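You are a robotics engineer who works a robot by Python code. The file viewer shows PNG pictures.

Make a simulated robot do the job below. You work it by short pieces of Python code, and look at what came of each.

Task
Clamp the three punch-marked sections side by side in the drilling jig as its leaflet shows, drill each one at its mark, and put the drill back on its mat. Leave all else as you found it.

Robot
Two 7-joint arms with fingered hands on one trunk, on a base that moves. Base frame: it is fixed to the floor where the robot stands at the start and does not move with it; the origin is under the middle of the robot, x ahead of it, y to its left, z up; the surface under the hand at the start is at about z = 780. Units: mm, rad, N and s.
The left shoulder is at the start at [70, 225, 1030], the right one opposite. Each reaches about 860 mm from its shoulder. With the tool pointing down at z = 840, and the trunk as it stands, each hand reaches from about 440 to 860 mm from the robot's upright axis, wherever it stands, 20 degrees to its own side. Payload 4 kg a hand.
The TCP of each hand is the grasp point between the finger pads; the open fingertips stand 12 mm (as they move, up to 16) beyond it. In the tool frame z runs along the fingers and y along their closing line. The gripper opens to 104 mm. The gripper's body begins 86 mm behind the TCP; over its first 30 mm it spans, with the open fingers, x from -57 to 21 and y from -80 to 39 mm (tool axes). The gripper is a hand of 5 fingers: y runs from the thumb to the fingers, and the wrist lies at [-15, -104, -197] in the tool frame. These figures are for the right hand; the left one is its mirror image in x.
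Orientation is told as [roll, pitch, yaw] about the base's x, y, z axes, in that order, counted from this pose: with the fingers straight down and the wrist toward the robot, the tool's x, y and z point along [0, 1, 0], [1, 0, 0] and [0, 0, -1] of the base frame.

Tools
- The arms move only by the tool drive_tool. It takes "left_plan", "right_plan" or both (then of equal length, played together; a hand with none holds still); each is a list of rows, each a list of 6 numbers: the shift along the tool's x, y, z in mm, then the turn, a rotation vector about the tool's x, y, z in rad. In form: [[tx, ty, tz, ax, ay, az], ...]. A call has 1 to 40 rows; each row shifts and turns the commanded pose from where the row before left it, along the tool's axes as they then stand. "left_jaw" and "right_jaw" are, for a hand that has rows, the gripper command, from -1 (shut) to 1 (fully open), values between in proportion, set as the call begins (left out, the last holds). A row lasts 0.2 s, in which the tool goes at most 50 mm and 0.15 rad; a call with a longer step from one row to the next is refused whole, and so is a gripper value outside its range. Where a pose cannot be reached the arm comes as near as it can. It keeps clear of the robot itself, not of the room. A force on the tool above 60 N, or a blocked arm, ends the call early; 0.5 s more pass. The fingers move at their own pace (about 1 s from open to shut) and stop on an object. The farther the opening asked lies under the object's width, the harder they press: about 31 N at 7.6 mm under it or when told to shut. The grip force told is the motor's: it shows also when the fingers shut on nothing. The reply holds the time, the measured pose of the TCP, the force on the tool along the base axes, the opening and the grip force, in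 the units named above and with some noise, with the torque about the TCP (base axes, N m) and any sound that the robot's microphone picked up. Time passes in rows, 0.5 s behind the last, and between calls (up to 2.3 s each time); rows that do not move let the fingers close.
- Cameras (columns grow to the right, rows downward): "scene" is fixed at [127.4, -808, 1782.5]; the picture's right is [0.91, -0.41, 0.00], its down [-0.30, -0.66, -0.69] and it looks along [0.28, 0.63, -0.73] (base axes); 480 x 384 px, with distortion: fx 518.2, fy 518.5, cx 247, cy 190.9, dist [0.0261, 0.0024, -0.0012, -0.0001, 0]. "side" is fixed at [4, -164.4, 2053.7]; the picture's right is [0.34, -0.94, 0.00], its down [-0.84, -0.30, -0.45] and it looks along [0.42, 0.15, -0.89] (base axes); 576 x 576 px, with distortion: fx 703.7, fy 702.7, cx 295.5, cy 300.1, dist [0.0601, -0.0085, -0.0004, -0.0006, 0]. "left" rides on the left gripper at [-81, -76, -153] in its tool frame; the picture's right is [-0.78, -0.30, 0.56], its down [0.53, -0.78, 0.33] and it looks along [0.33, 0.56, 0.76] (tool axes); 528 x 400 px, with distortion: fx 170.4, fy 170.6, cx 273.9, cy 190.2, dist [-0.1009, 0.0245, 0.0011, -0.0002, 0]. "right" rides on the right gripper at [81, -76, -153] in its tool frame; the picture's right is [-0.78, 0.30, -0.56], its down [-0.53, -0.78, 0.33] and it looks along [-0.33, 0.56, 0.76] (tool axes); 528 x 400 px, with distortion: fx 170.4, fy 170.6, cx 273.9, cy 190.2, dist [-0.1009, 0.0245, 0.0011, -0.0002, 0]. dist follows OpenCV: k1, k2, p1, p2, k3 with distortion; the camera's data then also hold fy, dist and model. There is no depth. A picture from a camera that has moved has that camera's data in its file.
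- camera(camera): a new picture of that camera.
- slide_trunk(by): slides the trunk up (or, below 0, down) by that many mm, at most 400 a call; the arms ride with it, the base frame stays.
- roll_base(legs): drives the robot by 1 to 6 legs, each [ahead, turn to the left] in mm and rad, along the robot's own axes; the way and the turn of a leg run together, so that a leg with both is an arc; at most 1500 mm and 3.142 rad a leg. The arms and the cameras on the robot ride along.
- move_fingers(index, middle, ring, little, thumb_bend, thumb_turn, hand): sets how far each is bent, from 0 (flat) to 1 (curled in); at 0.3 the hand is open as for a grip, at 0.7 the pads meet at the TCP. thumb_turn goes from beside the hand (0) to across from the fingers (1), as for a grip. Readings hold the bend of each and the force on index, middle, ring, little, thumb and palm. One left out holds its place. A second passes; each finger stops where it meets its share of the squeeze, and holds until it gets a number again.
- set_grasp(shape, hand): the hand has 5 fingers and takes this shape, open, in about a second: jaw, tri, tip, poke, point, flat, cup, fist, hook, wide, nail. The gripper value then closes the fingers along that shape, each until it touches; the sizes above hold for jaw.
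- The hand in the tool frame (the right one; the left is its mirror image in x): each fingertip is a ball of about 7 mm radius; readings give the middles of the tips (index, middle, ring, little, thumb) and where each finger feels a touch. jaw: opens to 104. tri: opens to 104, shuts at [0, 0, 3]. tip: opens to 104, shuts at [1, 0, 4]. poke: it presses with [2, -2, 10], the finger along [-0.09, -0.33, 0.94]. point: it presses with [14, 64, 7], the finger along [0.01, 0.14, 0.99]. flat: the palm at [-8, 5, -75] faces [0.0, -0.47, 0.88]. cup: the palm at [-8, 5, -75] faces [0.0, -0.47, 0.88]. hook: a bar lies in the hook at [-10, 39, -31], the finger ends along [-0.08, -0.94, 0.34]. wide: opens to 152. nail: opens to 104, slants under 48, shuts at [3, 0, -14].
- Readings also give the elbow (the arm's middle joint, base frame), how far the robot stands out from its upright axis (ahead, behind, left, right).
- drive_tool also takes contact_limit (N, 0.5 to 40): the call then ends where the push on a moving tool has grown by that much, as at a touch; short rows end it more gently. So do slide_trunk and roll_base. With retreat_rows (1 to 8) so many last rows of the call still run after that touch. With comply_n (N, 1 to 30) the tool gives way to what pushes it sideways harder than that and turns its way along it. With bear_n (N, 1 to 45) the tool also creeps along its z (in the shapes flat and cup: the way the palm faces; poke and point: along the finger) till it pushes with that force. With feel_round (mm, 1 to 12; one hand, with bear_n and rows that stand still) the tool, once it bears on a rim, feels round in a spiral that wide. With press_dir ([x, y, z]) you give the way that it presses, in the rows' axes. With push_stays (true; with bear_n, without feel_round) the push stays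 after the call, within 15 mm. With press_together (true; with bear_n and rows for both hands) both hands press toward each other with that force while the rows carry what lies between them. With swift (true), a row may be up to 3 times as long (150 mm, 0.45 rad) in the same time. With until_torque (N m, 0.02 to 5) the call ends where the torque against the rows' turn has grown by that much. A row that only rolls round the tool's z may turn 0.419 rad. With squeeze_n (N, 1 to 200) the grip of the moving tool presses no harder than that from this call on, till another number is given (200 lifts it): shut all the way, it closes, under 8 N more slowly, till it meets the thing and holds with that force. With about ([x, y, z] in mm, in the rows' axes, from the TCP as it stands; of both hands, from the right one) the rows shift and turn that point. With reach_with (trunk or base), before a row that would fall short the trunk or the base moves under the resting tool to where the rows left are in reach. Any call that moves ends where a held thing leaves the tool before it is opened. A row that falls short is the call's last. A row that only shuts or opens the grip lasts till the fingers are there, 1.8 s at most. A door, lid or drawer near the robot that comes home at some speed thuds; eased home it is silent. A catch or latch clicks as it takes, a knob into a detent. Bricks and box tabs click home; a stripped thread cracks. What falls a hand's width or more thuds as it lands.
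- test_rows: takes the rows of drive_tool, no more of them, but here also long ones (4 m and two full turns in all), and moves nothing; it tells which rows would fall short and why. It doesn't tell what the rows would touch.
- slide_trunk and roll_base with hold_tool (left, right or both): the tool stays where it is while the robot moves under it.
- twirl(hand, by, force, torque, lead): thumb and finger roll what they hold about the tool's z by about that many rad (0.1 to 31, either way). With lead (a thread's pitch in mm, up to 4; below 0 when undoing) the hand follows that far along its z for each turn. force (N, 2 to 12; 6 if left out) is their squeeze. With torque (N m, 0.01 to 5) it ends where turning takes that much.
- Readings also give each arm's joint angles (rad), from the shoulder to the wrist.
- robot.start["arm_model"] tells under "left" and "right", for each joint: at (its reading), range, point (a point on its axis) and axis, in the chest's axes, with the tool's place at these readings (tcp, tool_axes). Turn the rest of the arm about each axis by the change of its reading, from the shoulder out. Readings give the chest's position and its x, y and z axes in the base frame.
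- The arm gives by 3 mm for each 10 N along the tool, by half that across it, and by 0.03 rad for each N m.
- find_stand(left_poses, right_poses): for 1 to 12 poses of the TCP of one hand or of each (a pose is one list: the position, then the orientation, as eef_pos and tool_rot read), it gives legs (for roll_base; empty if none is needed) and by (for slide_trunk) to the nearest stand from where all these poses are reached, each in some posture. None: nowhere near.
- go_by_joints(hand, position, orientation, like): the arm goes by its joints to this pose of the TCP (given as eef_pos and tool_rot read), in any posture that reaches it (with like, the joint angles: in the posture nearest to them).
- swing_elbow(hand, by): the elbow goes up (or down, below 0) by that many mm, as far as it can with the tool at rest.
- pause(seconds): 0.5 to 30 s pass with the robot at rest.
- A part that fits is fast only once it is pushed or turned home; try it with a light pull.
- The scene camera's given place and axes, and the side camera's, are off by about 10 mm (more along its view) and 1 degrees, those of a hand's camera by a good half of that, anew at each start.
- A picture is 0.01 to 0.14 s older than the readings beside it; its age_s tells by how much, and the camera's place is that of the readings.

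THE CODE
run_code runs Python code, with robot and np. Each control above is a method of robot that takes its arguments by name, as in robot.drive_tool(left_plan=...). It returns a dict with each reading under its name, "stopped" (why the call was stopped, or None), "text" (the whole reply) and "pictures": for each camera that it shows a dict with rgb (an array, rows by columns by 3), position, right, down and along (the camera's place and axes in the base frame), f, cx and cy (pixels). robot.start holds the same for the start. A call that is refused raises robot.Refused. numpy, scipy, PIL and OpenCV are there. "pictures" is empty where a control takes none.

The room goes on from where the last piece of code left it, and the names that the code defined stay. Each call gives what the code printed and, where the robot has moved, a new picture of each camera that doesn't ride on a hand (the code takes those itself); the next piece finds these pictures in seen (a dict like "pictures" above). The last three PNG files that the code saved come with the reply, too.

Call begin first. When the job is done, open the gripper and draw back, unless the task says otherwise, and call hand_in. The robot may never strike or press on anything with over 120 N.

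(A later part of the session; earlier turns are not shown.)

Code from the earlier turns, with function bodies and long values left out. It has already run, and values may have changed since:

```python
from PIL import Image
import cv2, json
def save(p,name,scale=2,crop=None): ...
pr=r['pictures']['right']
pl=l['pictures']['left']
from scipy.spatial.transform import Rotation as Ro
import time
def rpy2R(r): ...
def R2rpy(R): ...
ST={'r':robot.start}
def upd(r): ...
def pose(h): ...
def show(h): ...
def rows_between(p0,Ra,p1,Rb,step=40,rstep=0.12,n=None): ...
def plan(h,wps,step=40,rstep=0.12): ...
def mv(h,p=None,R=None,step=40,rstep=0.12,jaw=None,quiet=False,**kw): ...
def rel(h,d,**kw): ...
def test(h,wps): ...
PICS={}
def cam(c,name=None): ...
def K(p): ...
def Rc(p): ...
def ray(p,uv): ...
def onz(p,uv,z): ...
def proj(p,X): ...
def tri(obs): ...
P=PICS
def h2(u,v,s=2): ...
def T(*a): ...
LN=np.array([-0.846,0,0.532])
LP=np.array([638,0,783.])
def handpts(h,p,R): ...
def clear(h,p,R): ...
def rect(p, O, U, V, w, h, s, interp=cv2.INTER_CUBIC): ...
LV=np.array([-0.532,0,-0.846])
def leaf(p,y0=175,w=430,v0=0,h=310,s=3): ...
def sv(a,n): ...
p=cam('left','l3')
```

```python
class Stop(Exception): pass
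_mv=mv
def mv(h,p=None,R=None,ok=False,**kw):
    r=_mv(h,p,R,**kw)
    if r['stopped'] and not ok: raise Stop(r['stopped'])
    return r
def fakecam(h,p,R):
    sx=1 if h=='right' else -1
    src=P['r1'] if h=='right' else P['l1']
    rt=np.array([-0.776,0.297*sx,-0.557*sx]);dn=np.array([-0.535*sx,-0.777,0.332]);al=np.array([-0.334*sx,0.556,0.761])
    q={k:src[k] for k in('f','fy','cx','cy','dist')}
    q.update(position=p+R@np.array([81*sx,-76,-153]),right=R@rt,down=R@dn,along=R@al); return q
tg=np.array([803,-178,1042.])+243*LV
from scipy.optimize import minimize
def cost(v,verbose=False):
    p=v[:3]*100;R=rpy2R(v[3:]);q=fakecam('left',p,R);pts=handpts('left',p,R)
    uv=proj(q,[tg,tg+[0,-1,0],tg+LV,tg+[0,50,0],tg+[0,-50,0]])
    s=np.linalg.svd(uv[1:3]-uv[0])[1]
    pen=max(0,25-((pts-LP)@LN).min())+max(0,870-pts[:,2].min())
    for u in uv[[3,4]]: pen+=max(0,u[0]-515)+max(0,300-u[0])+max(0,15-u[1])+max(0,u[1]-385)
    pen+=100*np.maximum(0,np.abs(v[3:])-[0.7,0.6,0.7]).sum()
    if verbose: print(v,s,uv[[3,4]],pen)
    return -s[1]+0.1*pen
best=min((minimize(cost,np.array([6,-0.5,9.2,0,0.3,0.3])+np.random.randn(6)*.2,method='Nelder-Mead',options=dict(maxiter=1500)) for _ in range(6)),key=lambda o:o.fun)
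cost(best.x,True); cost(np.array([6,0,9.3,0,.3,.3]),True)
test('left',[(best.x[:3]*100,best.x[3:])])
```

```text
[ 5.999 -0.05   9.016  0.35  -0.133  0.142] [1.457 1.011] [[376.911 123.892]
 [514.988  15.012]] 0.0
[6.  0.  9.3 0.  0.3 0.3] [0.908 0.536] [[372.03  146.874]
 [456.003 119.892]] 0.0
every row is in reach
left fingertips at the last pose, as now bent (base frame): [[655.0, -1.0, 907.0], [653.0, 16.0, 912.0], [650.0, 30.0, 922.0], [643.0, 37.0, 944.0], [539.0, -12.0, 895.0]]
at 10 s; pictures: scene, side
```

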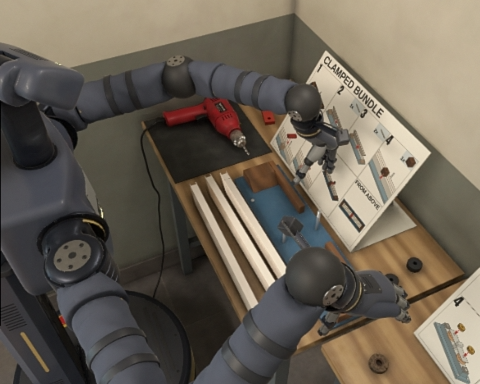

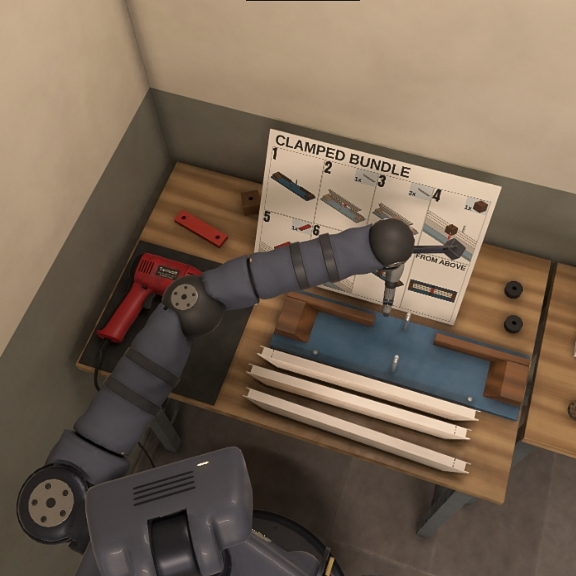

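```python
mv('left',(595,-10,905),(0.35,-0.1,0.14))
ims=[]
for i,d in enumerate([(0,0,0),(2,-3,0),(-3,-3,1),(1,-4,-1),(1,-3,2),(-1,-3,-2)]):
    if i: rel('left',d,quiet=True)
    p=cam('left','lf%d'%i); ims.append(rect(p,np.array([803,-20,1042.])+170*LV,(0,-1,0),LV,230,130,6))
def merge(ims,box):
    x0,y0,x1,y1=box; ref=cv2.cvtColor(ims[0],cv2.COLOR_RGB2GRAY).astype(np.float32); acc=[]
    mask=np.zeros(ref.shape,np.uint8);mask[y0:y1,x0:x1]=1
    for im in ims:
        W=np.eye(2,3,dtype=np.float32); g=cv2.cvtColor(im,cv2.COLOR_RGB2GRAY).astype(np.float32)
        try: _,W=cv2.findTransformECC(ref,g,W,cv2.MOTION_AFFINE,(3,100,1e-6),mask,15)
        except Exception as e: print('ecc fail'); continue
        acc.append(cv2.warpAffine(im,W,im.shape[1::-1],flags=cv2.INTER_LINEAR+cv2.WARP_INVERSE_MAP).astype(float))
    return np.mean(acc,0).astype(np.uint8)
sv(ims[0],'a.png'); sv(merge(ims,(650,250,1300,600)),'b.png'); save(p,'c.png',2)
```

```text
left t 11.4 pos [591.6, -8.3, 909.6] rot [0.347, -0.106, 0.141] F [0.8, -0.3, 0.5] T [0.01, -0.02, 0.04] gap 103.8 gf 0.1 ff [0.1, 0.0, 0.1, 0.0, 0.1, 0.0]
at 15 s; pictures: scene, side, a.png, b.png, c.png
```

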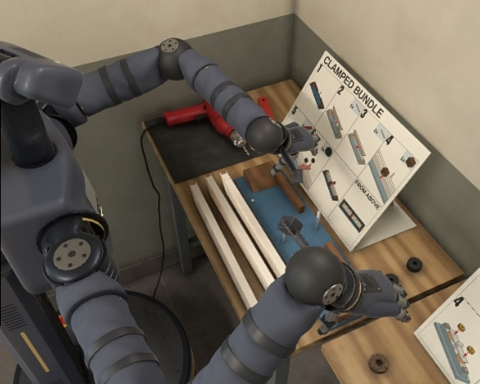

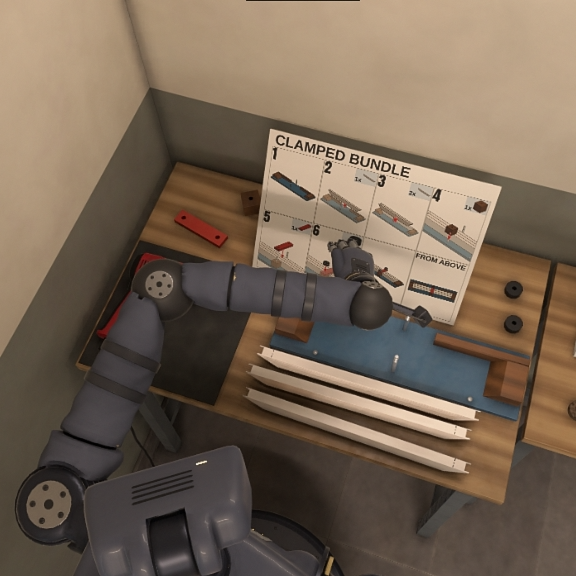

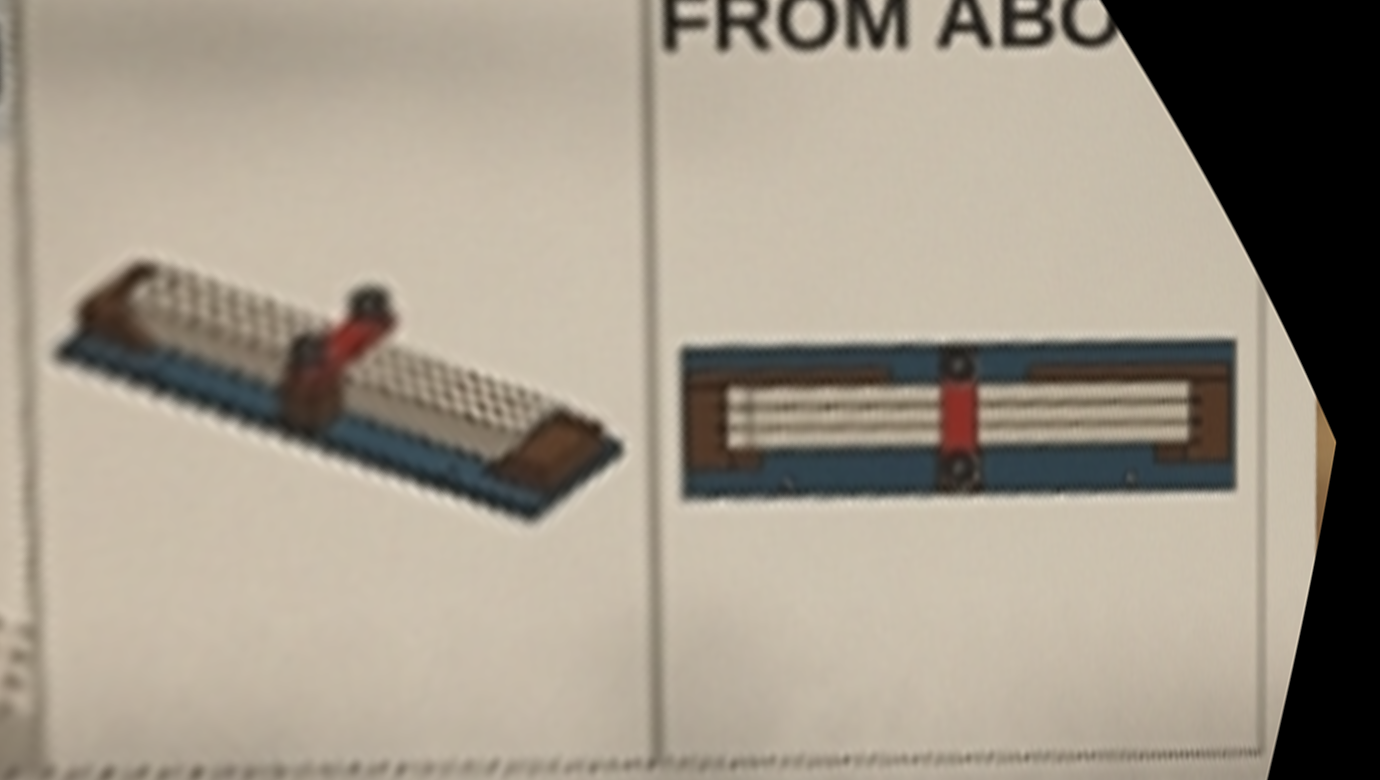

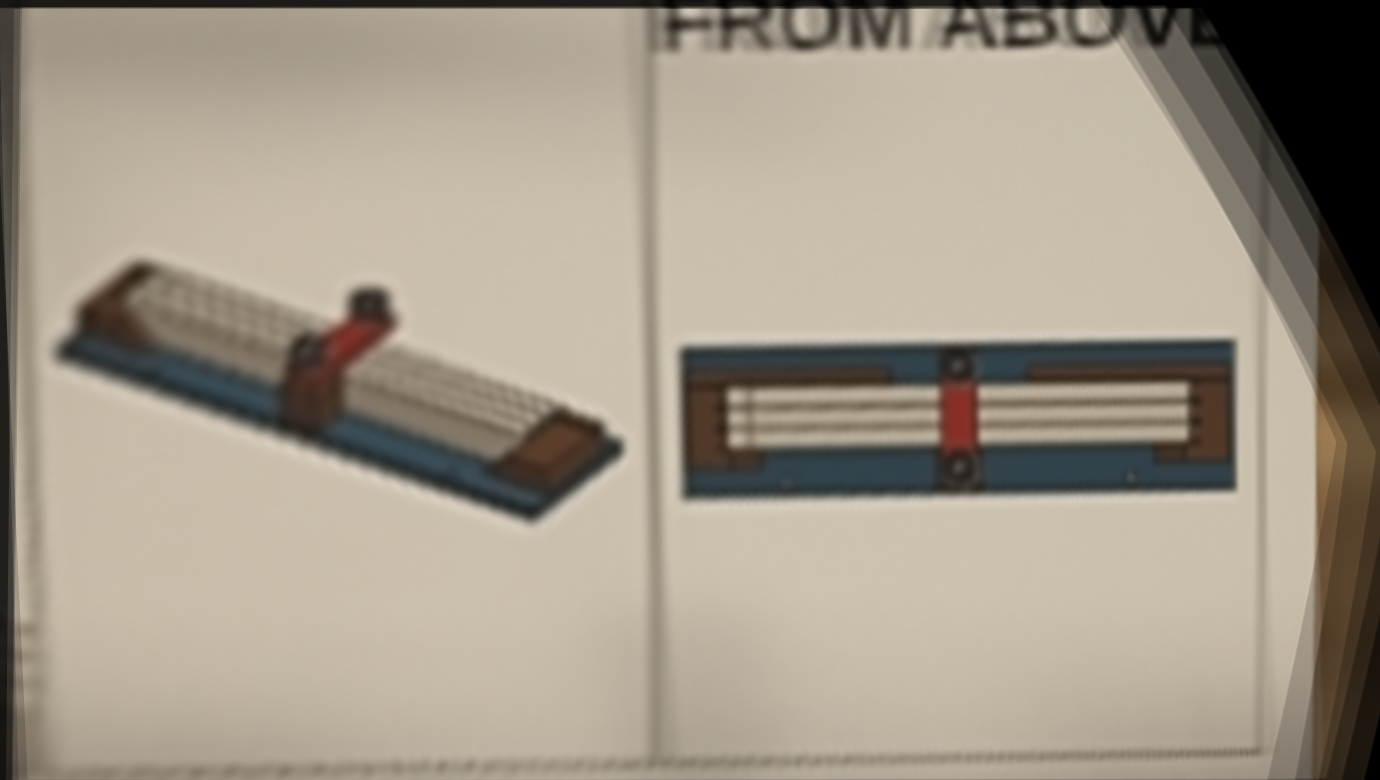

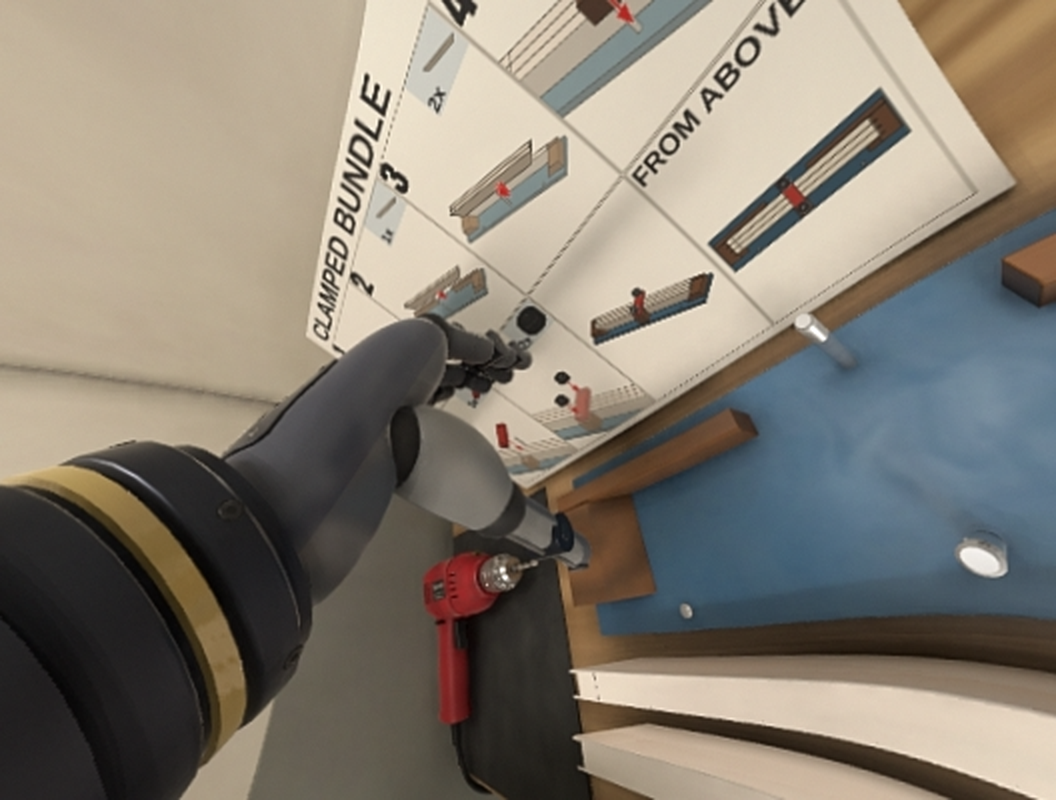

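```python
def wait(s=0.5): return upd(robot.pause(seconds=s))
show('left')
for i in range(4): wait(0.5); show('left')
mv('left',(560,0,950),(0,0,0))
for i in range(3): wait(0.5); show('left')
print(ST['r']['text'])
```

```text
left t 15.0 pos [592.3, -26.0, 907.1] rot [0.346, -0.101, 0.139] F [0.3, -0.3, -0.1] T [0.03, -0.02, 0.01] gap 103.8 gf 0.1 ff [0.0, 0.0, 0.1, 0.1, 0.0, 0.0]
left t 15.5 pos [592.4, -25.7, 907.2] rot [0.346, -0.101, 0.139] F [0.3, 0.2, 0.6] T [-0.01, 0.02, 0.0] gap 103.8 gf 0.0 ff [0.0, 0.0, 0.0, 0.1, 0.0, 0.0]
left t 16.0 pos [592.4, -25.5, 907.3] rot [0.346, -0.101, 0.139] F [0.6, 0.2, -1.2] T [-0.01, 0.01, -0.01] gap 103.8 gf 0.1 ff [0.0, 0.0, 0.0, 0.0, 0.0, 0.1]
left t 16.5 pos [592.6, -25.6, 907.2] rot [0.346, -0.101, 0.139] F [-0.1, 0.4, 0.4] T [0.02, -0.01, -0.03] gap 103.8 gf 0.0 ff [0.0, 0.1, 0.0, 0.0, 0.1, 0.0]
left t 17.0 pos [592.5, -25.7, 907.1] rot [0.346, -0.101, 0.139] F [0.9, -0.5, -0.5] T [-0.01, -0.03, 0.0] gap 103.8 gf 0.1 ff [0.0, 0.1, 0.0, 0.0, 0.0, 0.0]
left t 18.3 pos [558.3, 1.5, 949.5] rot [0.002, 0.0, 0.002] F [1.5, 0.0, 1.0] T [0.0, 0.02, -0.02] gap 103.8 gf 0.1 ff [0.1, 0.1, 0.0, 0.0, 0.1, 0.0]
left t 18.8 pos [558.8, 1.6, 949.2] rot [0.004, 0.001, 0.002] F [-0.3, -0.3, 0.1] T [0.04, 0.02, 0.0] gap 103.8 gf 0.1 ff [0.0, 0.0, 0.0, 0.1, 0.0, 0.0]
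left t 19.3 pos [559.4, 1.1, 949.8] rot [0.004, 0.001, 0.004] F [0.4, -0.8, 0.0] T [0.0, -0.04, 0.03] gap 103.8 gf 0.0 ff [0.0, 0.0, 0.0, 0.0, 0.0, 0.0]
left t 19.8 pos [559.4, 1.1, 949.9] rot [0.004, 0.001, 0.002] F [0.2, -0.1, 0.0] T [0.0, -0.01, 0.02] gap 103.8 gf 0.0 ff [0.1, 0.0, 0.0, 0.0, 0.0, 0.1]
time: 19.8
left_eef_pos: [559.4, 1.1, 949.9]
left_tool_rot: [0.004, 0.001, 0.002]
left_force: [0.2, -0.1, 0.0]
left_mean force: [-0.02, 0.01, 0.03]
left_torque: [0.0, -0.01, 0.02]
left_finger_gap: 103.8
left_gripper_force: 0.0
left_shape: jaw
left_bend: [0.3, 0.3, 0.3, 0.3, 0.3, 0.97]
left_finger forces: [0.1, 0.0, 0.0, 0.0, 0.0, 0.1]
left_fingertips: [[-6.2, 58.3, 3.5], [11.1, 59.1, 4.2], [27.4, 59.9, -0.2], [43.7, 57.4, -18.7], [-0.3, -58.9, 1.4]]
left_joint angles: [1.813, 0.333, -1.504, 1.695, 1.185, -1.553, 1.351]
left_elbow: [377.5, 314.5, 1106.3]
right_eef_pos: [447.9, -498.6, 1048.5]
right_tool_rot: [0.0, 0.001, 0.0]
right_force: [-0.8, -0.1, -0.8]
right_mean force: [0.11, 0.27, -0.14]
right_torque: [-0.03, -0.01, 0.01]
right_finger_gap: 103.6
right_gripper_force: 0.0
right_shape: jaw
right_bend: [0.3, 0.3, 0.3, 0.3, 0.3, 0.97]
right_finger forces: [0.1, 0.0, 0.0, 0.0, 0.0, 0.1]
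right_fingertips: [[5.6, 57.9, 2.9], [-11.1, 58.8, 4.2], [-28.0, 59.5, 0.5], [-42.6, 57.1, -19.0], [-0.2, -59.2, 1.9]]
right_joint angles: [1.677, 1.499, -0.972, 1.703, -1.599, 1.635, -2.948]
right_elbow: [110.7, -551.2, 1046.5]
trunk travel left (down, up): [-525.0, 415.0]
robot x, y, heading: [0.6, 3.1, 0.0]
stands out: [636.0, 270.0, 374.0, 611.0]
chest position: [0.2, 0.0, 1030.7]
chest axes: [[1.0, 0.0, -0.0002], [0.0, 1.0, 0.0002], [0.0002, -0.0002, 1.0]]
stops so far: 1
at 20 s; pictures: scene, side
```

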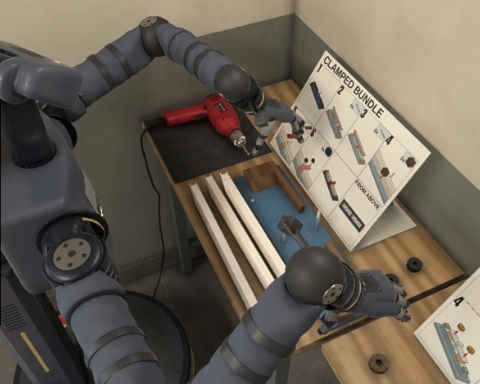

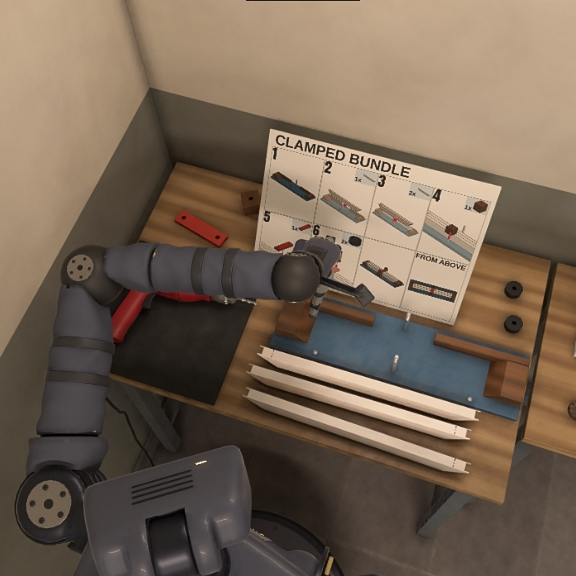

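```python
def snap(h,name,w=1.0):
    if w: wait(w)
    p=cam(h,name); p['tcp']=pose(h); p['hand']=h; return p
def top(p,x0,x1,y0,y1,z,s=3,grid=None):
    a=rect(p,(x1,y1,z),(0,-1,0),(-1,0,0),y1-y0,x1-x0,s)
    if grid:
        a=a.copy()
        for y in np.arange(np.ceil(y0/grid)*grid,y1,grid):
            u=int((y1-y)*s); cv2.line(a,(u,0),(u,8),(0,255,0),1); cv2.putText(a,'%d'%y,(u+2,18),0,0.4,(0,255,0),1)
        for x in np.arange(np.ceil(x0/grid)*grid,x1,grid):
            v=int((x1-x)*s); cv2.line(a,(0,v),(8,v),(0,255,0),1); cv2.putText(a,'%d'%x,(10,v+4),0,0.4,(0,255,0),1)
    return a
snap('left','L0',0)
for i,(p_,r_) in enumerate([((560,-100,930),(0,0,0)),((520,-200,930),(0,0,-0.5)),((520,-120,960),(-0.2,-0.2,-0.9))]):
    mv('left',p_,r_); snap('left','L%d'%(i+1)); print(ST['r']['left_elbow'],ST['r']['stands out'])
for i in range(3): save(P['L%d'%(i+1)],'abc'[i]+'.png',2)
```

```text
left t 20.8 pos [559.2, -102.5, 930.1] rot [0.007, 0.005, 0.003] F [-0.1, -0.6, 0.3] T [0.02, -0.01, 0.04] gap 103.8 gf 0.2 ff [0.1, 0.1, 0.0, 0.1, 0.1, 0.0]
[391.2, 216.7, 1102.9] [635.0, 270.0, 308.0, 611.0]
left t 23.2 pos [521.6, -198.0, 931.2] rot [-0.003, 0.001, -0.5] F [-0.3, 0.8, 0.4] T [0.01, 0.03, 0.01] gap 103.8 gf 0.0 ff [0.0, 0.0, 0.0, 0.0, 0.0, 0.0]
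[390.5, 173.6, 1089.2] [602.0, 270.0, 308.0, 611.0]
left t 25.7 pos [518.6, -121.1, 960.6] rot [-0.196, -0.203, -0.909] F [-0.6, -0.2, -0.3] T [0.0, 0.01, -0.02] gap 103.8 gf 0.1 ff [0.1, 0.0, 0.0, 0.0, 0.0, 0.0]
[388.5, 312.7, 1048.9] [599.0, 270.0, 378.0, 611.0]
at 27 s; pictures: scene, side, a.png, b.png, c.png
```

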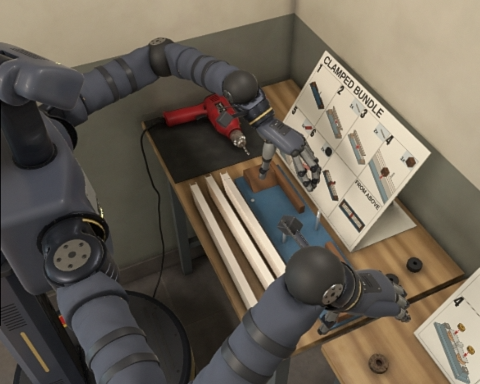

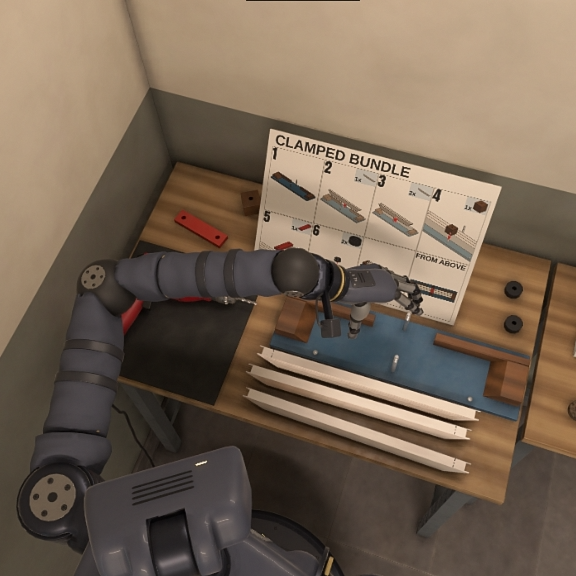

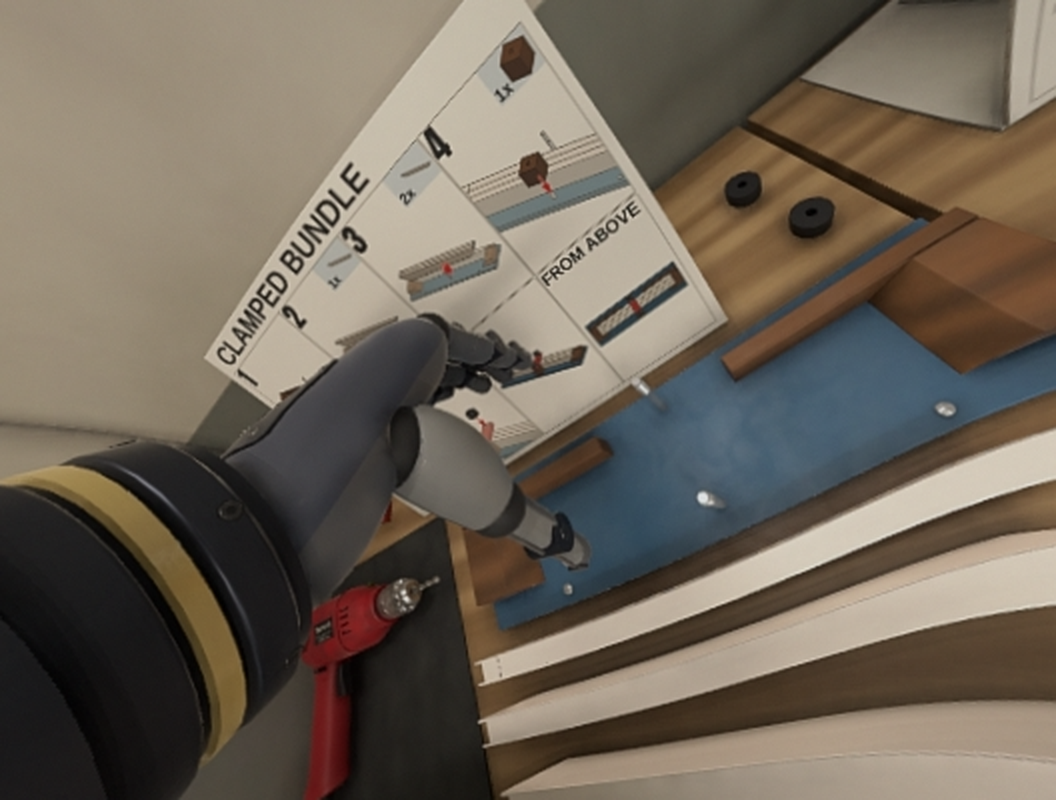

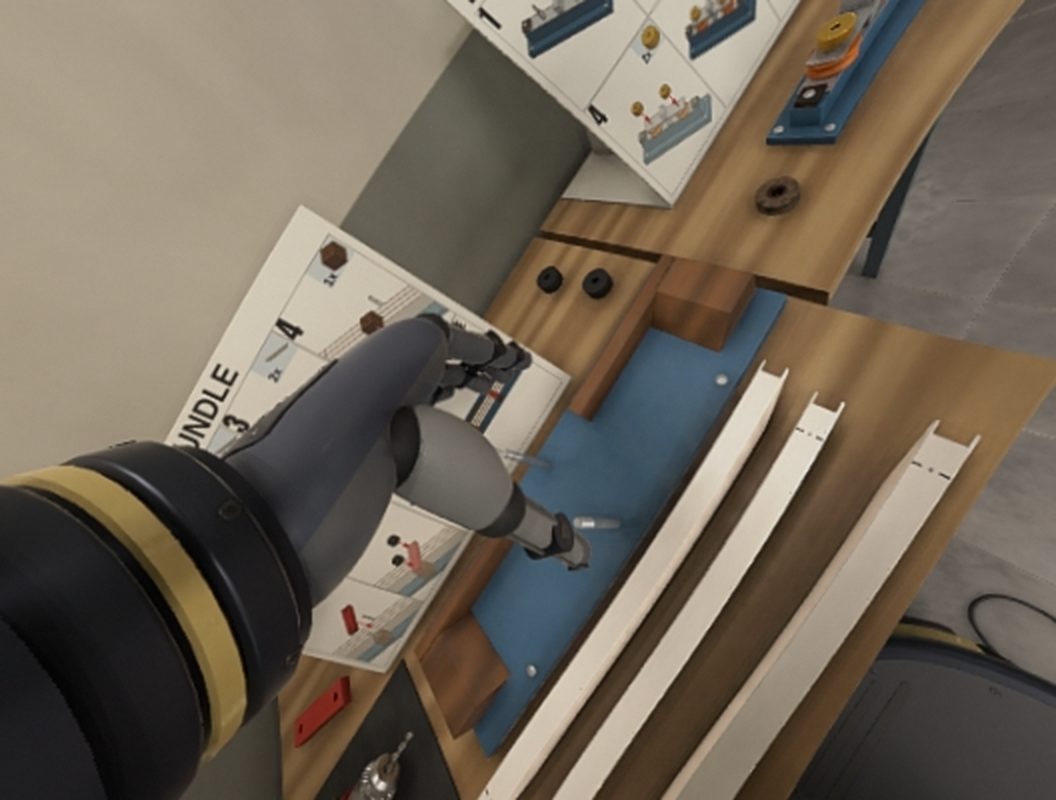

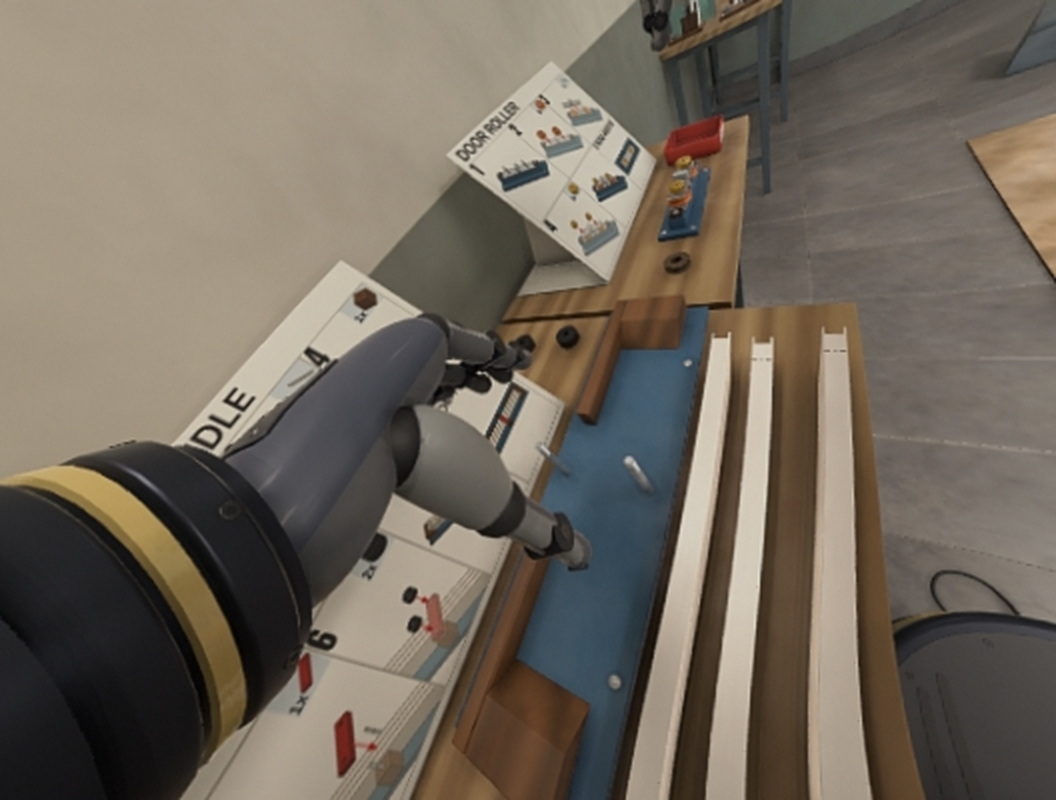

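```python
from scipy.optimize import least_squares
from scipy.sparse import lil_matrix
HM={}
m=np.full((400,528),255,np.uint8)
poly=np.array([(0,460),(130,430),(220,430),(330,340),(420,300),(500,320),(545,345),(535,385),(480,410),(530,480),(580,505),(605,550),(590,585),(520,570),(470,545),(400,520),(330,610),(300,720),(230,800),(0,800)])//2
cv2.fillPoly(m,[poly.astype(np.int32)],0); HM['left']=m
m=np.full((400,528),255,np.uint8); cv2.fillPoly(m,[(np.array([545,0])+poly*[-1,1]).astype(np.int32)],0); HM['right']=m
PLANES=dict(leaf=((803,190,1042.),(0,-1,0),LV,440,305,1.5),
            jig=((630,100,790.),(0,-1,0),(-1,0,0),520,160,2),
            sec=((480,100,815.),(0,-1,0),(-1,0,0),440,140,2),
            tab=((850,420,778.),(0,-1,0),(-1,0,0),1000,520,1.5))
def handof(n): return 'left' if n[0] in 'lL' else ('right' if n[0] in 'rR' else None)
def matchplane(names,pl,half=14,srch=14,get=lambda n:P[n],nmax=40):
    O,U,V,w,h,s=PLANES[pl]; O=np.array(O,float);U=np.array(U,float);V=np.array(V,float)
    G={};M={}
    for n in names:
        p=get(n); G[n]=cv2.GaussianBlur(cv2.cvtColor(rect(p,O,U,V,w,h,s),cv2.COLOR_RGB2GRAY).astype(np.float32),(0,0),1.2)
        q=dict(p); q['rgb']=HM[handof(n)] if handof(n) else np.full(p['rgb'].shape[:2],255,np.uint8)
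        M[n]=cv2.erode(rect(q,O,U,V,w,h,s,cv2.INTER_NEAREST),np.ones((2*half+1,2*half+1),np.uint8),borderValue=0)
    tracks=[]
    for ref in names:
        cs=cv2.goodFeaturesToTrack(G[ref],nmax,0.05,18,mask=M[ref],blockSize=9)
        if cs is None: continue
        for c in cs[:,0].astype(int):
            t=G[ref][c[1]-half:c[1]+half+1,c[0]-half:c[0]+half+1]
            X=O+(c[0]+.5)/s*U+(c[1]+.5)/s*V; tr={ref:proj(get(ref),X)[0]}
            for n in names:
                if n==ref or not M[n][c[1],c[0]]: continue
                y0=max(0,c[1]-half-srch);x0=max(0,c[0]-half-srch)
                W=G[n][y0:c[1]+half+srch+1,x0:c[0]+half+srch+1]
                S=cv2.matchTemplate(W,t,cv2.TM_CCOEFF_NORMED); j,i=np.unravel_index(S.argmax(),S.shape)
                if S[j,i]<0.9 or not(0<j<S.shape[0]-1 and 0<i<S.shape[1]-1): continue
                H=np.array([[S[j,i+1]+S[j,i-1]-2*S[j,i],(S[j+1,i+1]+S[j-1,i-1]-S[j+1,i-1]-S[j-1,i+1])/4],[0,S[j+1,i]+S[j-1,i]-2*S[j,i]]]);H[1,0]=H[0,1]
                if np.linalg.eigvalsh(H).max()>-0.004: continue
                d=-np.linalg.solve(H,[(S[j,i+1]-S[j,i-1])/2,(S[j+1,i]-S[j-1,i])/2])
                if np.abs(d).max()>1.2: continue
                Xn=O+(x0+i+half+d[0]+.5)/s*U+(y0+j+half+d[1]+.5)/s*V; tr[n]=proj(get(n),Xn)[0]
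            if len(tr)>=3: tracks.append((X,tr,pl))
    return tracks
CAL={'left':np.zeros(6),'right':np.zeros(6),'side':np.zeros(6),'scene':np.zeros(6)}
def camof(n): return handof(n) or ('side' if n[0]=='s' else 'scene')
def apply(p,c):
    q=dict(p); R=Rc(p); u,_,vt=np.linalg.svd(R);R=u@vt; q['position']=np.array(p['position'])+R@c[:3]; R=R@Ro.from_rotvec(c[3:]*1e-3).as_matrix()
    q['right'],q['down'],q['along']=R.T; return q
def C(n): return apply(P[n],CAL[camof(n)])
def fproj(p,X):
    c=(X-p['position'])@Rc(p); x=c[:,0]/c[:,2];y=c[:,1]/c[:,2]
    k1,k2,p1,p2,k3=p['dist']; r2=x*x+y*y; f=1+k1*r2+k2*r2*r2
    return np.c_[p['f']*(x*f+2*p1*x*y+p2*(r2+2*x*x))+p['cx'],p.get('fy',p['f'])*(y*f+p1*(r2+2*y*y)+2*p2*x*y)+p['cy']]
def BA(tracks,names,cams,sig=(0.3,0.8),iters=4):
    # alternate-free: points eliminated by triangulation inside residual
    ob={n:[(i,t[1][n]) for i,t in enumerate(tracks) if n in t[1]] for n in names}
    names=[n for n in names if ob[n]]
    idx={n:np.array([o[0] for o in ob[n]]) for n in names}; uv={n:np.array([o[1] for o in ob[n]]) for n in names}
    nd={n:np.c_[cv2.undistortPointsIter(uv[n][:,None],K(P[n]),np.array(P[n]['dist'],float),None,None,(3,100,1e-9))[:,0],np.ones(len(uv[n]))] for n in names}
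    W={n:np.ones(len(idx[n])) for n in names}; X0=np.array([t[0] for t in tracks])
    def res(v,full=False):
        cal=dict(CAL); cal.update({c:v[6*i:6*i+6] for i,c in enumerate(cams)}); e=v[6*len(cams):].reshape(-1,6)
        Q={n:apply(apply(P[n],cal[camof(n)]),e[k]) for k,n in enumerate(names)}
        A=np.tile(np.eye(3)*1e-9,(len(tracks),1,1));b=1e-9*X0
        for n in names:
            d=nd[n]@Rc(Q[n]).T; d/=np.linalg.norm(d,axis=1)[:,None]
            w=W[n]*(P[n]['f']/np.linalg.norm(X0[idx[n]]-Q[n]['position'],axis=1))**2
            M=(np.eye(3)-d[:,:,None]*d[:,None,:])*w[:,None,None]; A[idx[n]]+=M; b[idx[n]]+=M@Q[n]['position']
        X=np.linalg.solve(A,b[...,None])[...,0]
        r={n:fproj(Q[n],X[idx[n]])-uv[n] for n in names}
        if full: return X,r,e
        return np.concatenate([(r[n]*np.sqrt(W[n])[:,None]).ravel()/0.6 for n in names]+[(e/np.repeat(sig,3)).ravel(),v[:6*len(cams)]/15])
    v=np.concatenate([CAL[c] for c in cams]+[np.zeros(6*len(names))])
    for it in range(iters):
        o=least_squares(res,v,max_nfev=6); v=o.x; X,r,e=res(v,True)
        for n in names: W[n]=1/(1+(np.linalg.norm(r[n],axis=1)/0.4)**2)
    cov=np.linalg.inv(o.jac.T@o.jac)
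    for i,c in enumerate(cams): CAL[c]=v[6*i:6*i+6]; print(c,CAL[c],'+-',np.sqrt(np.diag(cov))[6*i:6*i+6])
    for k,n in enumerate(names): print(n,len(idx[n]),'med',np.median(np.linalg.norm(r[n],axis=1)).round(2),e[k].round(1))
    return X
names=['l0','l1','l2','l3','lf3','lf5','L0','L1','L2','L3']
t0=time.time()
tr=sum([matchplane(names,pl,get=C) for pl in PLANES],[]); print(len(tr),time.time()-t0)
X=BA(tr,names,['left']); print(time.time()-t0)
```

```text
352 12.850862264633179
left [ 5.228  1.721 -4.266  1.256  1.318 -0.616] +- [0.538 0.555 0.446 1.331 0.921 0.962]
l0 49 med 0.07 [ 0.1  0.1  0.2 -0.2 -0.2  0.1]
l1 86 med 0.14 [-0.6 -0.1  0.3 -0.1 -1.9  0.6]
l2 198 med 0.07 [ 0.1 -0.1 -0.1 -0.2  0.6 -1.1]
l3 178 med 0.07 [-0.4  1.1 -0.3 -0.7 -0.6 -0.9]
lf3 214 med 0.08 [-0.  -0.6  0.2 -0.2  0.3 -0.2]
lf5 214 med 0.05 [ 0.2 -0.4 -0.   0.7  0.1  0.5]
L0 257 med 0.05 [ 0.8  0.1 -0.3  0.2  1.7  0.7]
L1 258 med 0.07 [-0.1 -0.3 -0.3  0.9 -0.   0.8]
L2 78 med 0.12 [-0.1  0.3  0.3 -0.1  0.2 -0.3]
L3 47 med 0.07 [ 0.  -0.  -0.1 -0.2 -0.3 -0.3]
21.771143198013306
at 27 s; pictures: none, as the robot has not moved
```

```python
P['s2']=seen['side'];P['c2']=seen['scene']
names=['l0','l1','l2','l3','lf3','lf5','L0','L1','L2','L3','s1','c1','r0','r1','r2','r3']
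for it in range(2):
    tr=sum([matchplane(names,pl,get=C,srch=30 if it==0 else 12,nmax=25) for pl in PLANES],[]); print(len(tr))
    X=BA(tr,names,['left','right','side','scene'],iters=3)
def T(*a): 
    X,e=tri([(C(n),h2(u,v) if n[0] in 'rlRL' else (u,v)) for n,u,v in a]); print(X.round(1),[tuple(float(y) for y in x) for x in e]); return X
print('corner dado');T(('s1',150,89),('c1',295,13))
s1=C('s1');print([onz(s1,uv,778) for uv in[(177,163),(77,366),(503,503)]])
```

```text
650
left [ 5.908  1.912 -4.372  1.915 -0.084  0.458] +- [0.462 0.401 0.394 0.869 0.638 0.728]
right [-0.525 -3.516 -1.261 -3.553  1.037  1.09 ] +- [0.477 0.522 0.474 0.948 0.914 0.778]
side [-6.267  0.194  6.203 -4.016 -9.65  10.078] +- [3.395 3.742 1.303 2.879 2.631 1.341]
scene [ -3.294   1.98    8.505 -12.232  -5.577  -8.424] +- [4.573 4.277 2.905 3.323 3.626 2.612]
l0 125 med 0.11 [ 0.2 -0.2  0.1  0.4 -0.6  0.5]
l1 178 med 0.16 [-0.7 -0.3  0.1 -0.2 -2.4  1.1]
l2 245 med 0.11 [ 0.  -0.  -0.1 -0.4  0.5 -1.5]
l3 272 med 0.1 [-0.4  1.2 -0.2 -0.8 -0.7 -1.2]
lf3 314 med 0.1 [-0.1 -0.7  0.2 -0.6  0.4 -0.5]
lf5 317 med 0.08 [ 0.1 -0.5 -0.1  0.3  0.1  0.3]
L0 392 med 0.07 [ 0.8  0.2 -0.3  0.6  1.8  0.4]
L1 331 med 0.06 [-0.1 -0.1 -0.2  1.1  0.2  1.1]
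L2 195 med 0.09 [-0.   0.5  0.5 -0.2  0.8  0.2]
L3 155 med 0.1 [ 0.2 -0.1 -0.  -0.2  0.  -0.5]
s1 245 med 0.09 [-0.  0.  0. -0. -0.  0.]
c1 174 med 0.13 [-0.  0.  0. -0. -0. -0.]
r0 288 med 0.13 [-0.5 -0.   0.2 -0.6 -0.3 -0.3]
r1 391 med 0.11 [ 0.2  0.5 -0.  -0.9  0.3  0.2]
r2 284 med 0.18 [-0.1 -0.3 -0.3  0.9 -0.4 -0.7]
r3 133 med 0.14 [ 0.4 -0.1  0.1  0.6  0.5  0.8]
code7:10: RuntimeWarning: overflow encountered in cast
  return cv2.remap(np.asarray(p['rgb']).astype(np.uint8),u.astype(np.float32),v.astype(np.float32),interp)
439
left [ 5.661  1.972 -4.442  2.45   0.892  0.294] +- [0.491 0.443 0.411 0.963 0.769 0.817]
right [-0.404 -3.571 -1.464 -3.825  1.382  1.426] +- [0.532 0.582 0.502 1.084 1.102 0.857]
side [ -2.249  -5.301   5.476  -8.034 -12.531  10.473] +- [3.128 3.735 1.222 2.818 2.449 1.226]
scene [ -3.502  -2.832   5.174 -15.739  -6.179  -5.298] +- [4.033 3.238 1.774 2.515 3.109 1.708]
l0 32 med 0.1 [ 0.1 -0.2  0.   0.3 -0.  -0. ]
l1 61 med 0.25 [-0.7 -0.1  0.1  0.4 -1.7  0.9]
l2 174 med 0.1 [ 0.1 -0.1 -0.  -0.6  0.3 -1.3]
l3 152 med 0.13 [-0.3  1.  -0.2 -1.1 -0.7 -0.6]
lf3 196 med 0.1 [-0.1 -0.6  0.2 -0.3  0.2 -0.5]
lf5 194 med 0.07 [ 0.2 -0.4 -0.1  0.6  0.   0.3]
L0 233 med 0.06 [ 0.8  0.1 -0.2  0.3  1.6  0.5]
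L1 236 med 0.07 [-0.1 -0.2 -0.2  1.  -0.1  1. ]
L2 153 med 0.1 [-0.1  0.5  0.4 -0.3  0.6  0.3]
L3 117 med 0.12 [ 0.1 -0.1  0.  -0.1 -0.2 -0.6]
s1 250 med 0.08 [-0. -0.  0. -0. -0.  0.]
c1 145 med 0.08 [-0. -0.  0. -0. -0. -0.]
r0 85 med 0.15 [-0.3 -0.   0.2 -0.3 -0.2  0.1]
r1 223 med 0.11 [ 0.2  0.4  0.  -0.9  0.1  0. ]
r2 222 med 0.15 [-0.2 -0.3 -0.3  0.9 -0.3 -0.9]
r3 106 med 0.14 [ 0.3 -0.1  0.1  0.4  0.4  0.7]
corner dado
[834.5 448.8 998.4] [(0.5, -1.4), (-0.8, 0.6)]
[array([827.243, 430.255, 778.   ]), array([321.74 , 417.934, 778.   ]), array([ 338.226, -406.225,  778.   ])]
at 27 s; pictures: none, as the robot has not moved
```

```python
print('sec tips right end')
T(('L2',765,361),('L3',712,335),('r2',446,537),('r3',291,381))
T(('L2',788,369),('L3',731,334),('r2',438,558),('r3',281,398))
T(('L2',814,393),('L3',752,339),('r2',419,576),('r3',256,410))
T(('L2',843,402),('L3',774,338),('r2',409,600),('r3',245,429))
T(('L2',938,421),('L3',823,328),('r2',398,657),('r3',221,475))
T(('L2',979,435),('L3',846,327),('r2',387,683),('r3',207,495))
print('marks');T(('L2',809,433),('L3',761,359),('r2',385,578));T(('L2',931,470),('L3',834,351),('r2',360,662))
print('stud tops');T(('L1',703,497),('L3',629,461),('lf5',979,557),('L2',577,523),('r2',287,403));T(('L1',637,382),('L3',541,447),('lf5',806,323),('r2',354,316))
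print('screws');T(('L1',945,409),('L2',721,380),('L3',687,363),('r2',431,503));T(('L1',568,589),('L2',531,671),('L3',614,681),('lf5',685,611),('r1',314,457))
sv(top(C('s1'),320,850,-430,440,815,1.6,50),'a.png')
sv(top(C('L2'),340,660,-420,-120,815,3,20),'b.png')
save(P['L0'],'c.png',2)
```

```text
sec tips right end
[ 471.4 -325.9  820.3] [(-1.2, 0.5), (0.0, -0.8), (-0.8, -0.1), (0.4, 0.7)]
[ 453.6 -327.9  818.6] [(0.4, 0.7), (-0.2, -0.6), (-0.4, -0.5), (0.4, 0.2)]
[ 433.2 -318.5  820.6] [(-0.6, 0.4), (-0.2, -0.4), (-0.5, 0.5), (0.5, 0.2)]
[ 414.7 -320.8  818.7] [(0.8, 1.3), (-0.7, -0.2), (0.4, 0.0), (0.1, 0.0)]
[ 373.7 -330.8  821.2] [(-1.5, 0.7), (-0.2, -0.3), (-0.0, 0.9), (0.3, 0.1)]
[ 356.5 -331.8  820.4] [(0.2, 1.3), (-0.6, -0.0), (0.6, 0.4), (0.1, -0.0)]
marks
[ 423.5 -293.5  819.4] [(-0.2, 0.2), (-0.0, 0.0), (0.2, 0.2)]
[ 365.  -304.8  819. ] [(-0.8, 0.2), (0.4, -0.1), (0.4, -0.1)]
stud tops
[ 506.3 -157.3  859.1] [(0.1, 0.2), (0.3, -0.3), (0.9, -0.3), (0.8, -0.2), (-0.7, -1.3)]
[ 596.4 -155.1  855.7] [(0.1, 0.3), (-0.8, -0.0), (-0.1, -0.5), (-0.2, 0.8)]
screws
[ 498.1 -307.4  792.8] [(-0.1, -0.1), (0.1, 0.2), (0.2, -0.1), (0.2, -0.3)]
[492.2  -7.2 794.1] [(-0.7, -0.2), (-0.1, -0.2), (0.4, 0.2), (0.2, -0.5), (-0.1, 0.5)]
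at 27 s; pictures: a.png, b.png, c.png
```

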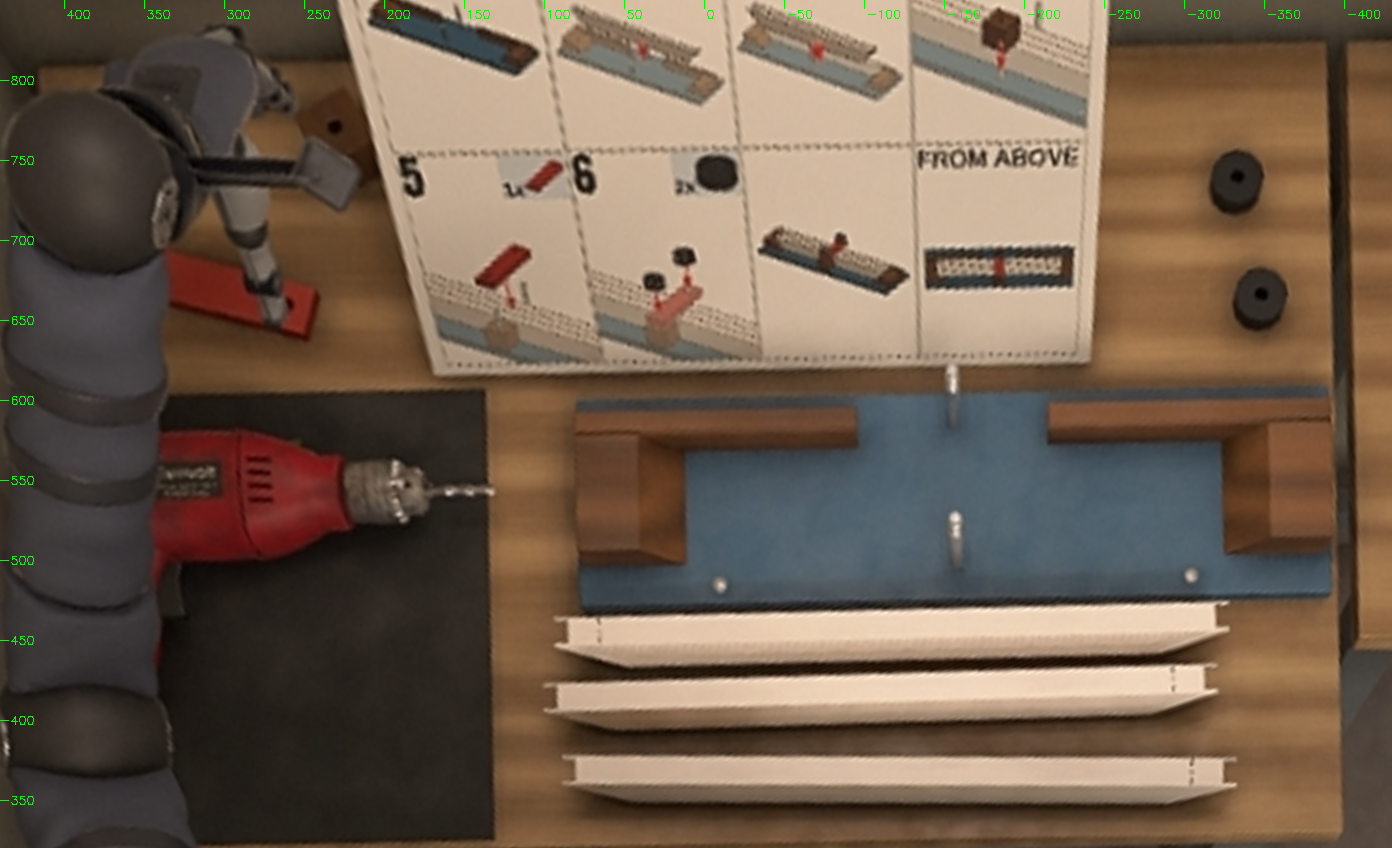

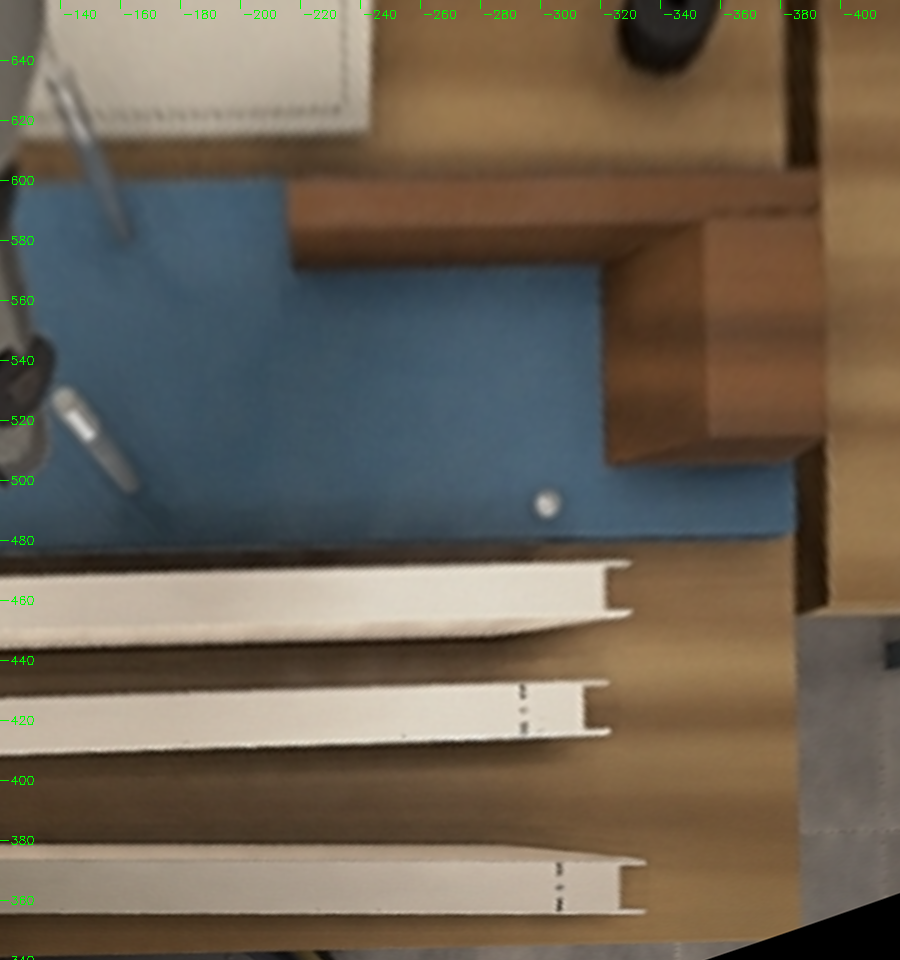

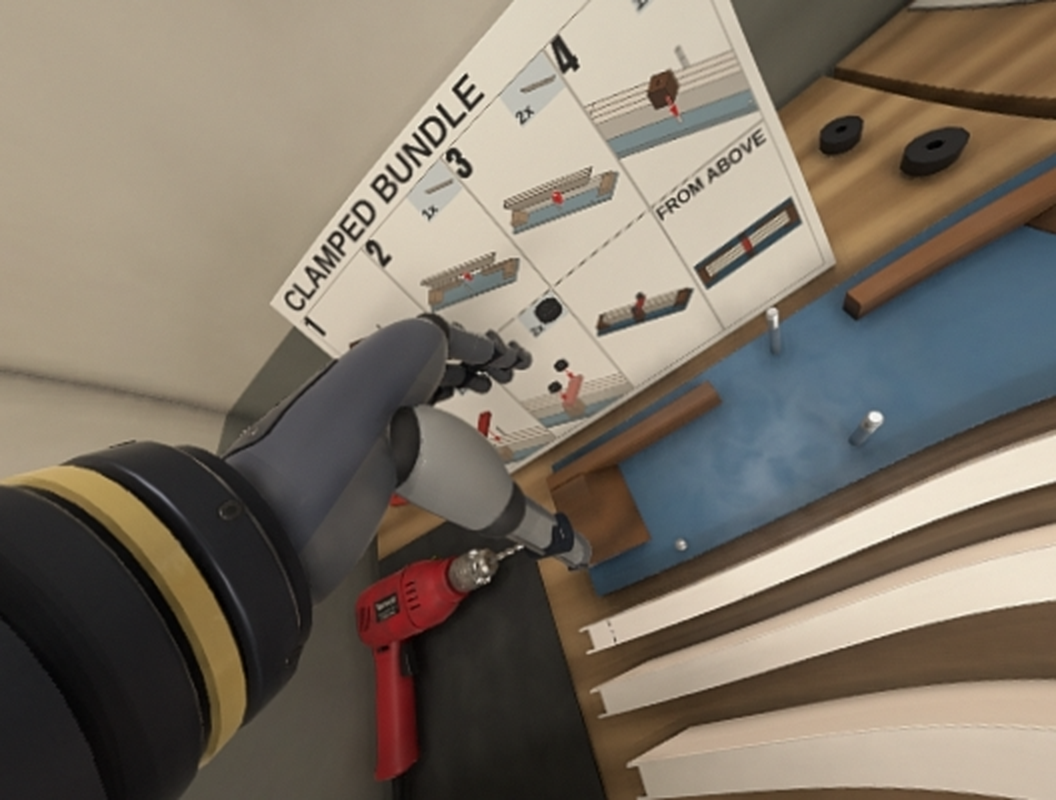

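```python
print('cord loop');T(('L3',945,573),('r2',245,686),('r3',190,620))
print(onz(C('c1'),(165,280),0),onz(C('s1'),(155,465),0))
save(P['s2'],'a.png',4,(40,220,280,480)); save(P['c2'],'b.png',4,(100,70,320,384))
pi=np.pi
for nm,ps in dict(C180=[[365,-122,815,0,0,pi]],C0=[[365,-122,815,0,0,0]],J180=[[560,-122,830,0,0,pi]],both=[[365,-122,815,0,0,pi],[420,-122,900,0,0,pi/2],[560,-122,830,0,0,0]]).items():
    r=robot.find_stand(right_poses=ps); print(nm,r['text'])
```

```text
cord loop
[ 117.  -301.9  146.6] [(-4.7, 1.5), (4.0, 4.5), (-4.4, -0.1)]
[289.192 381.328   0.   ] [310.949 414.167   0.   ]
C180 legs: []
by: -100.0
C0 legs: []
by: 100.0
J180 legs: [[75.0, 0.0], [0.0, 0.262]]
by: 0.0
both legs: []
by: -100.0
at 27 s; pictures: scene, side, a.png, b.png
```

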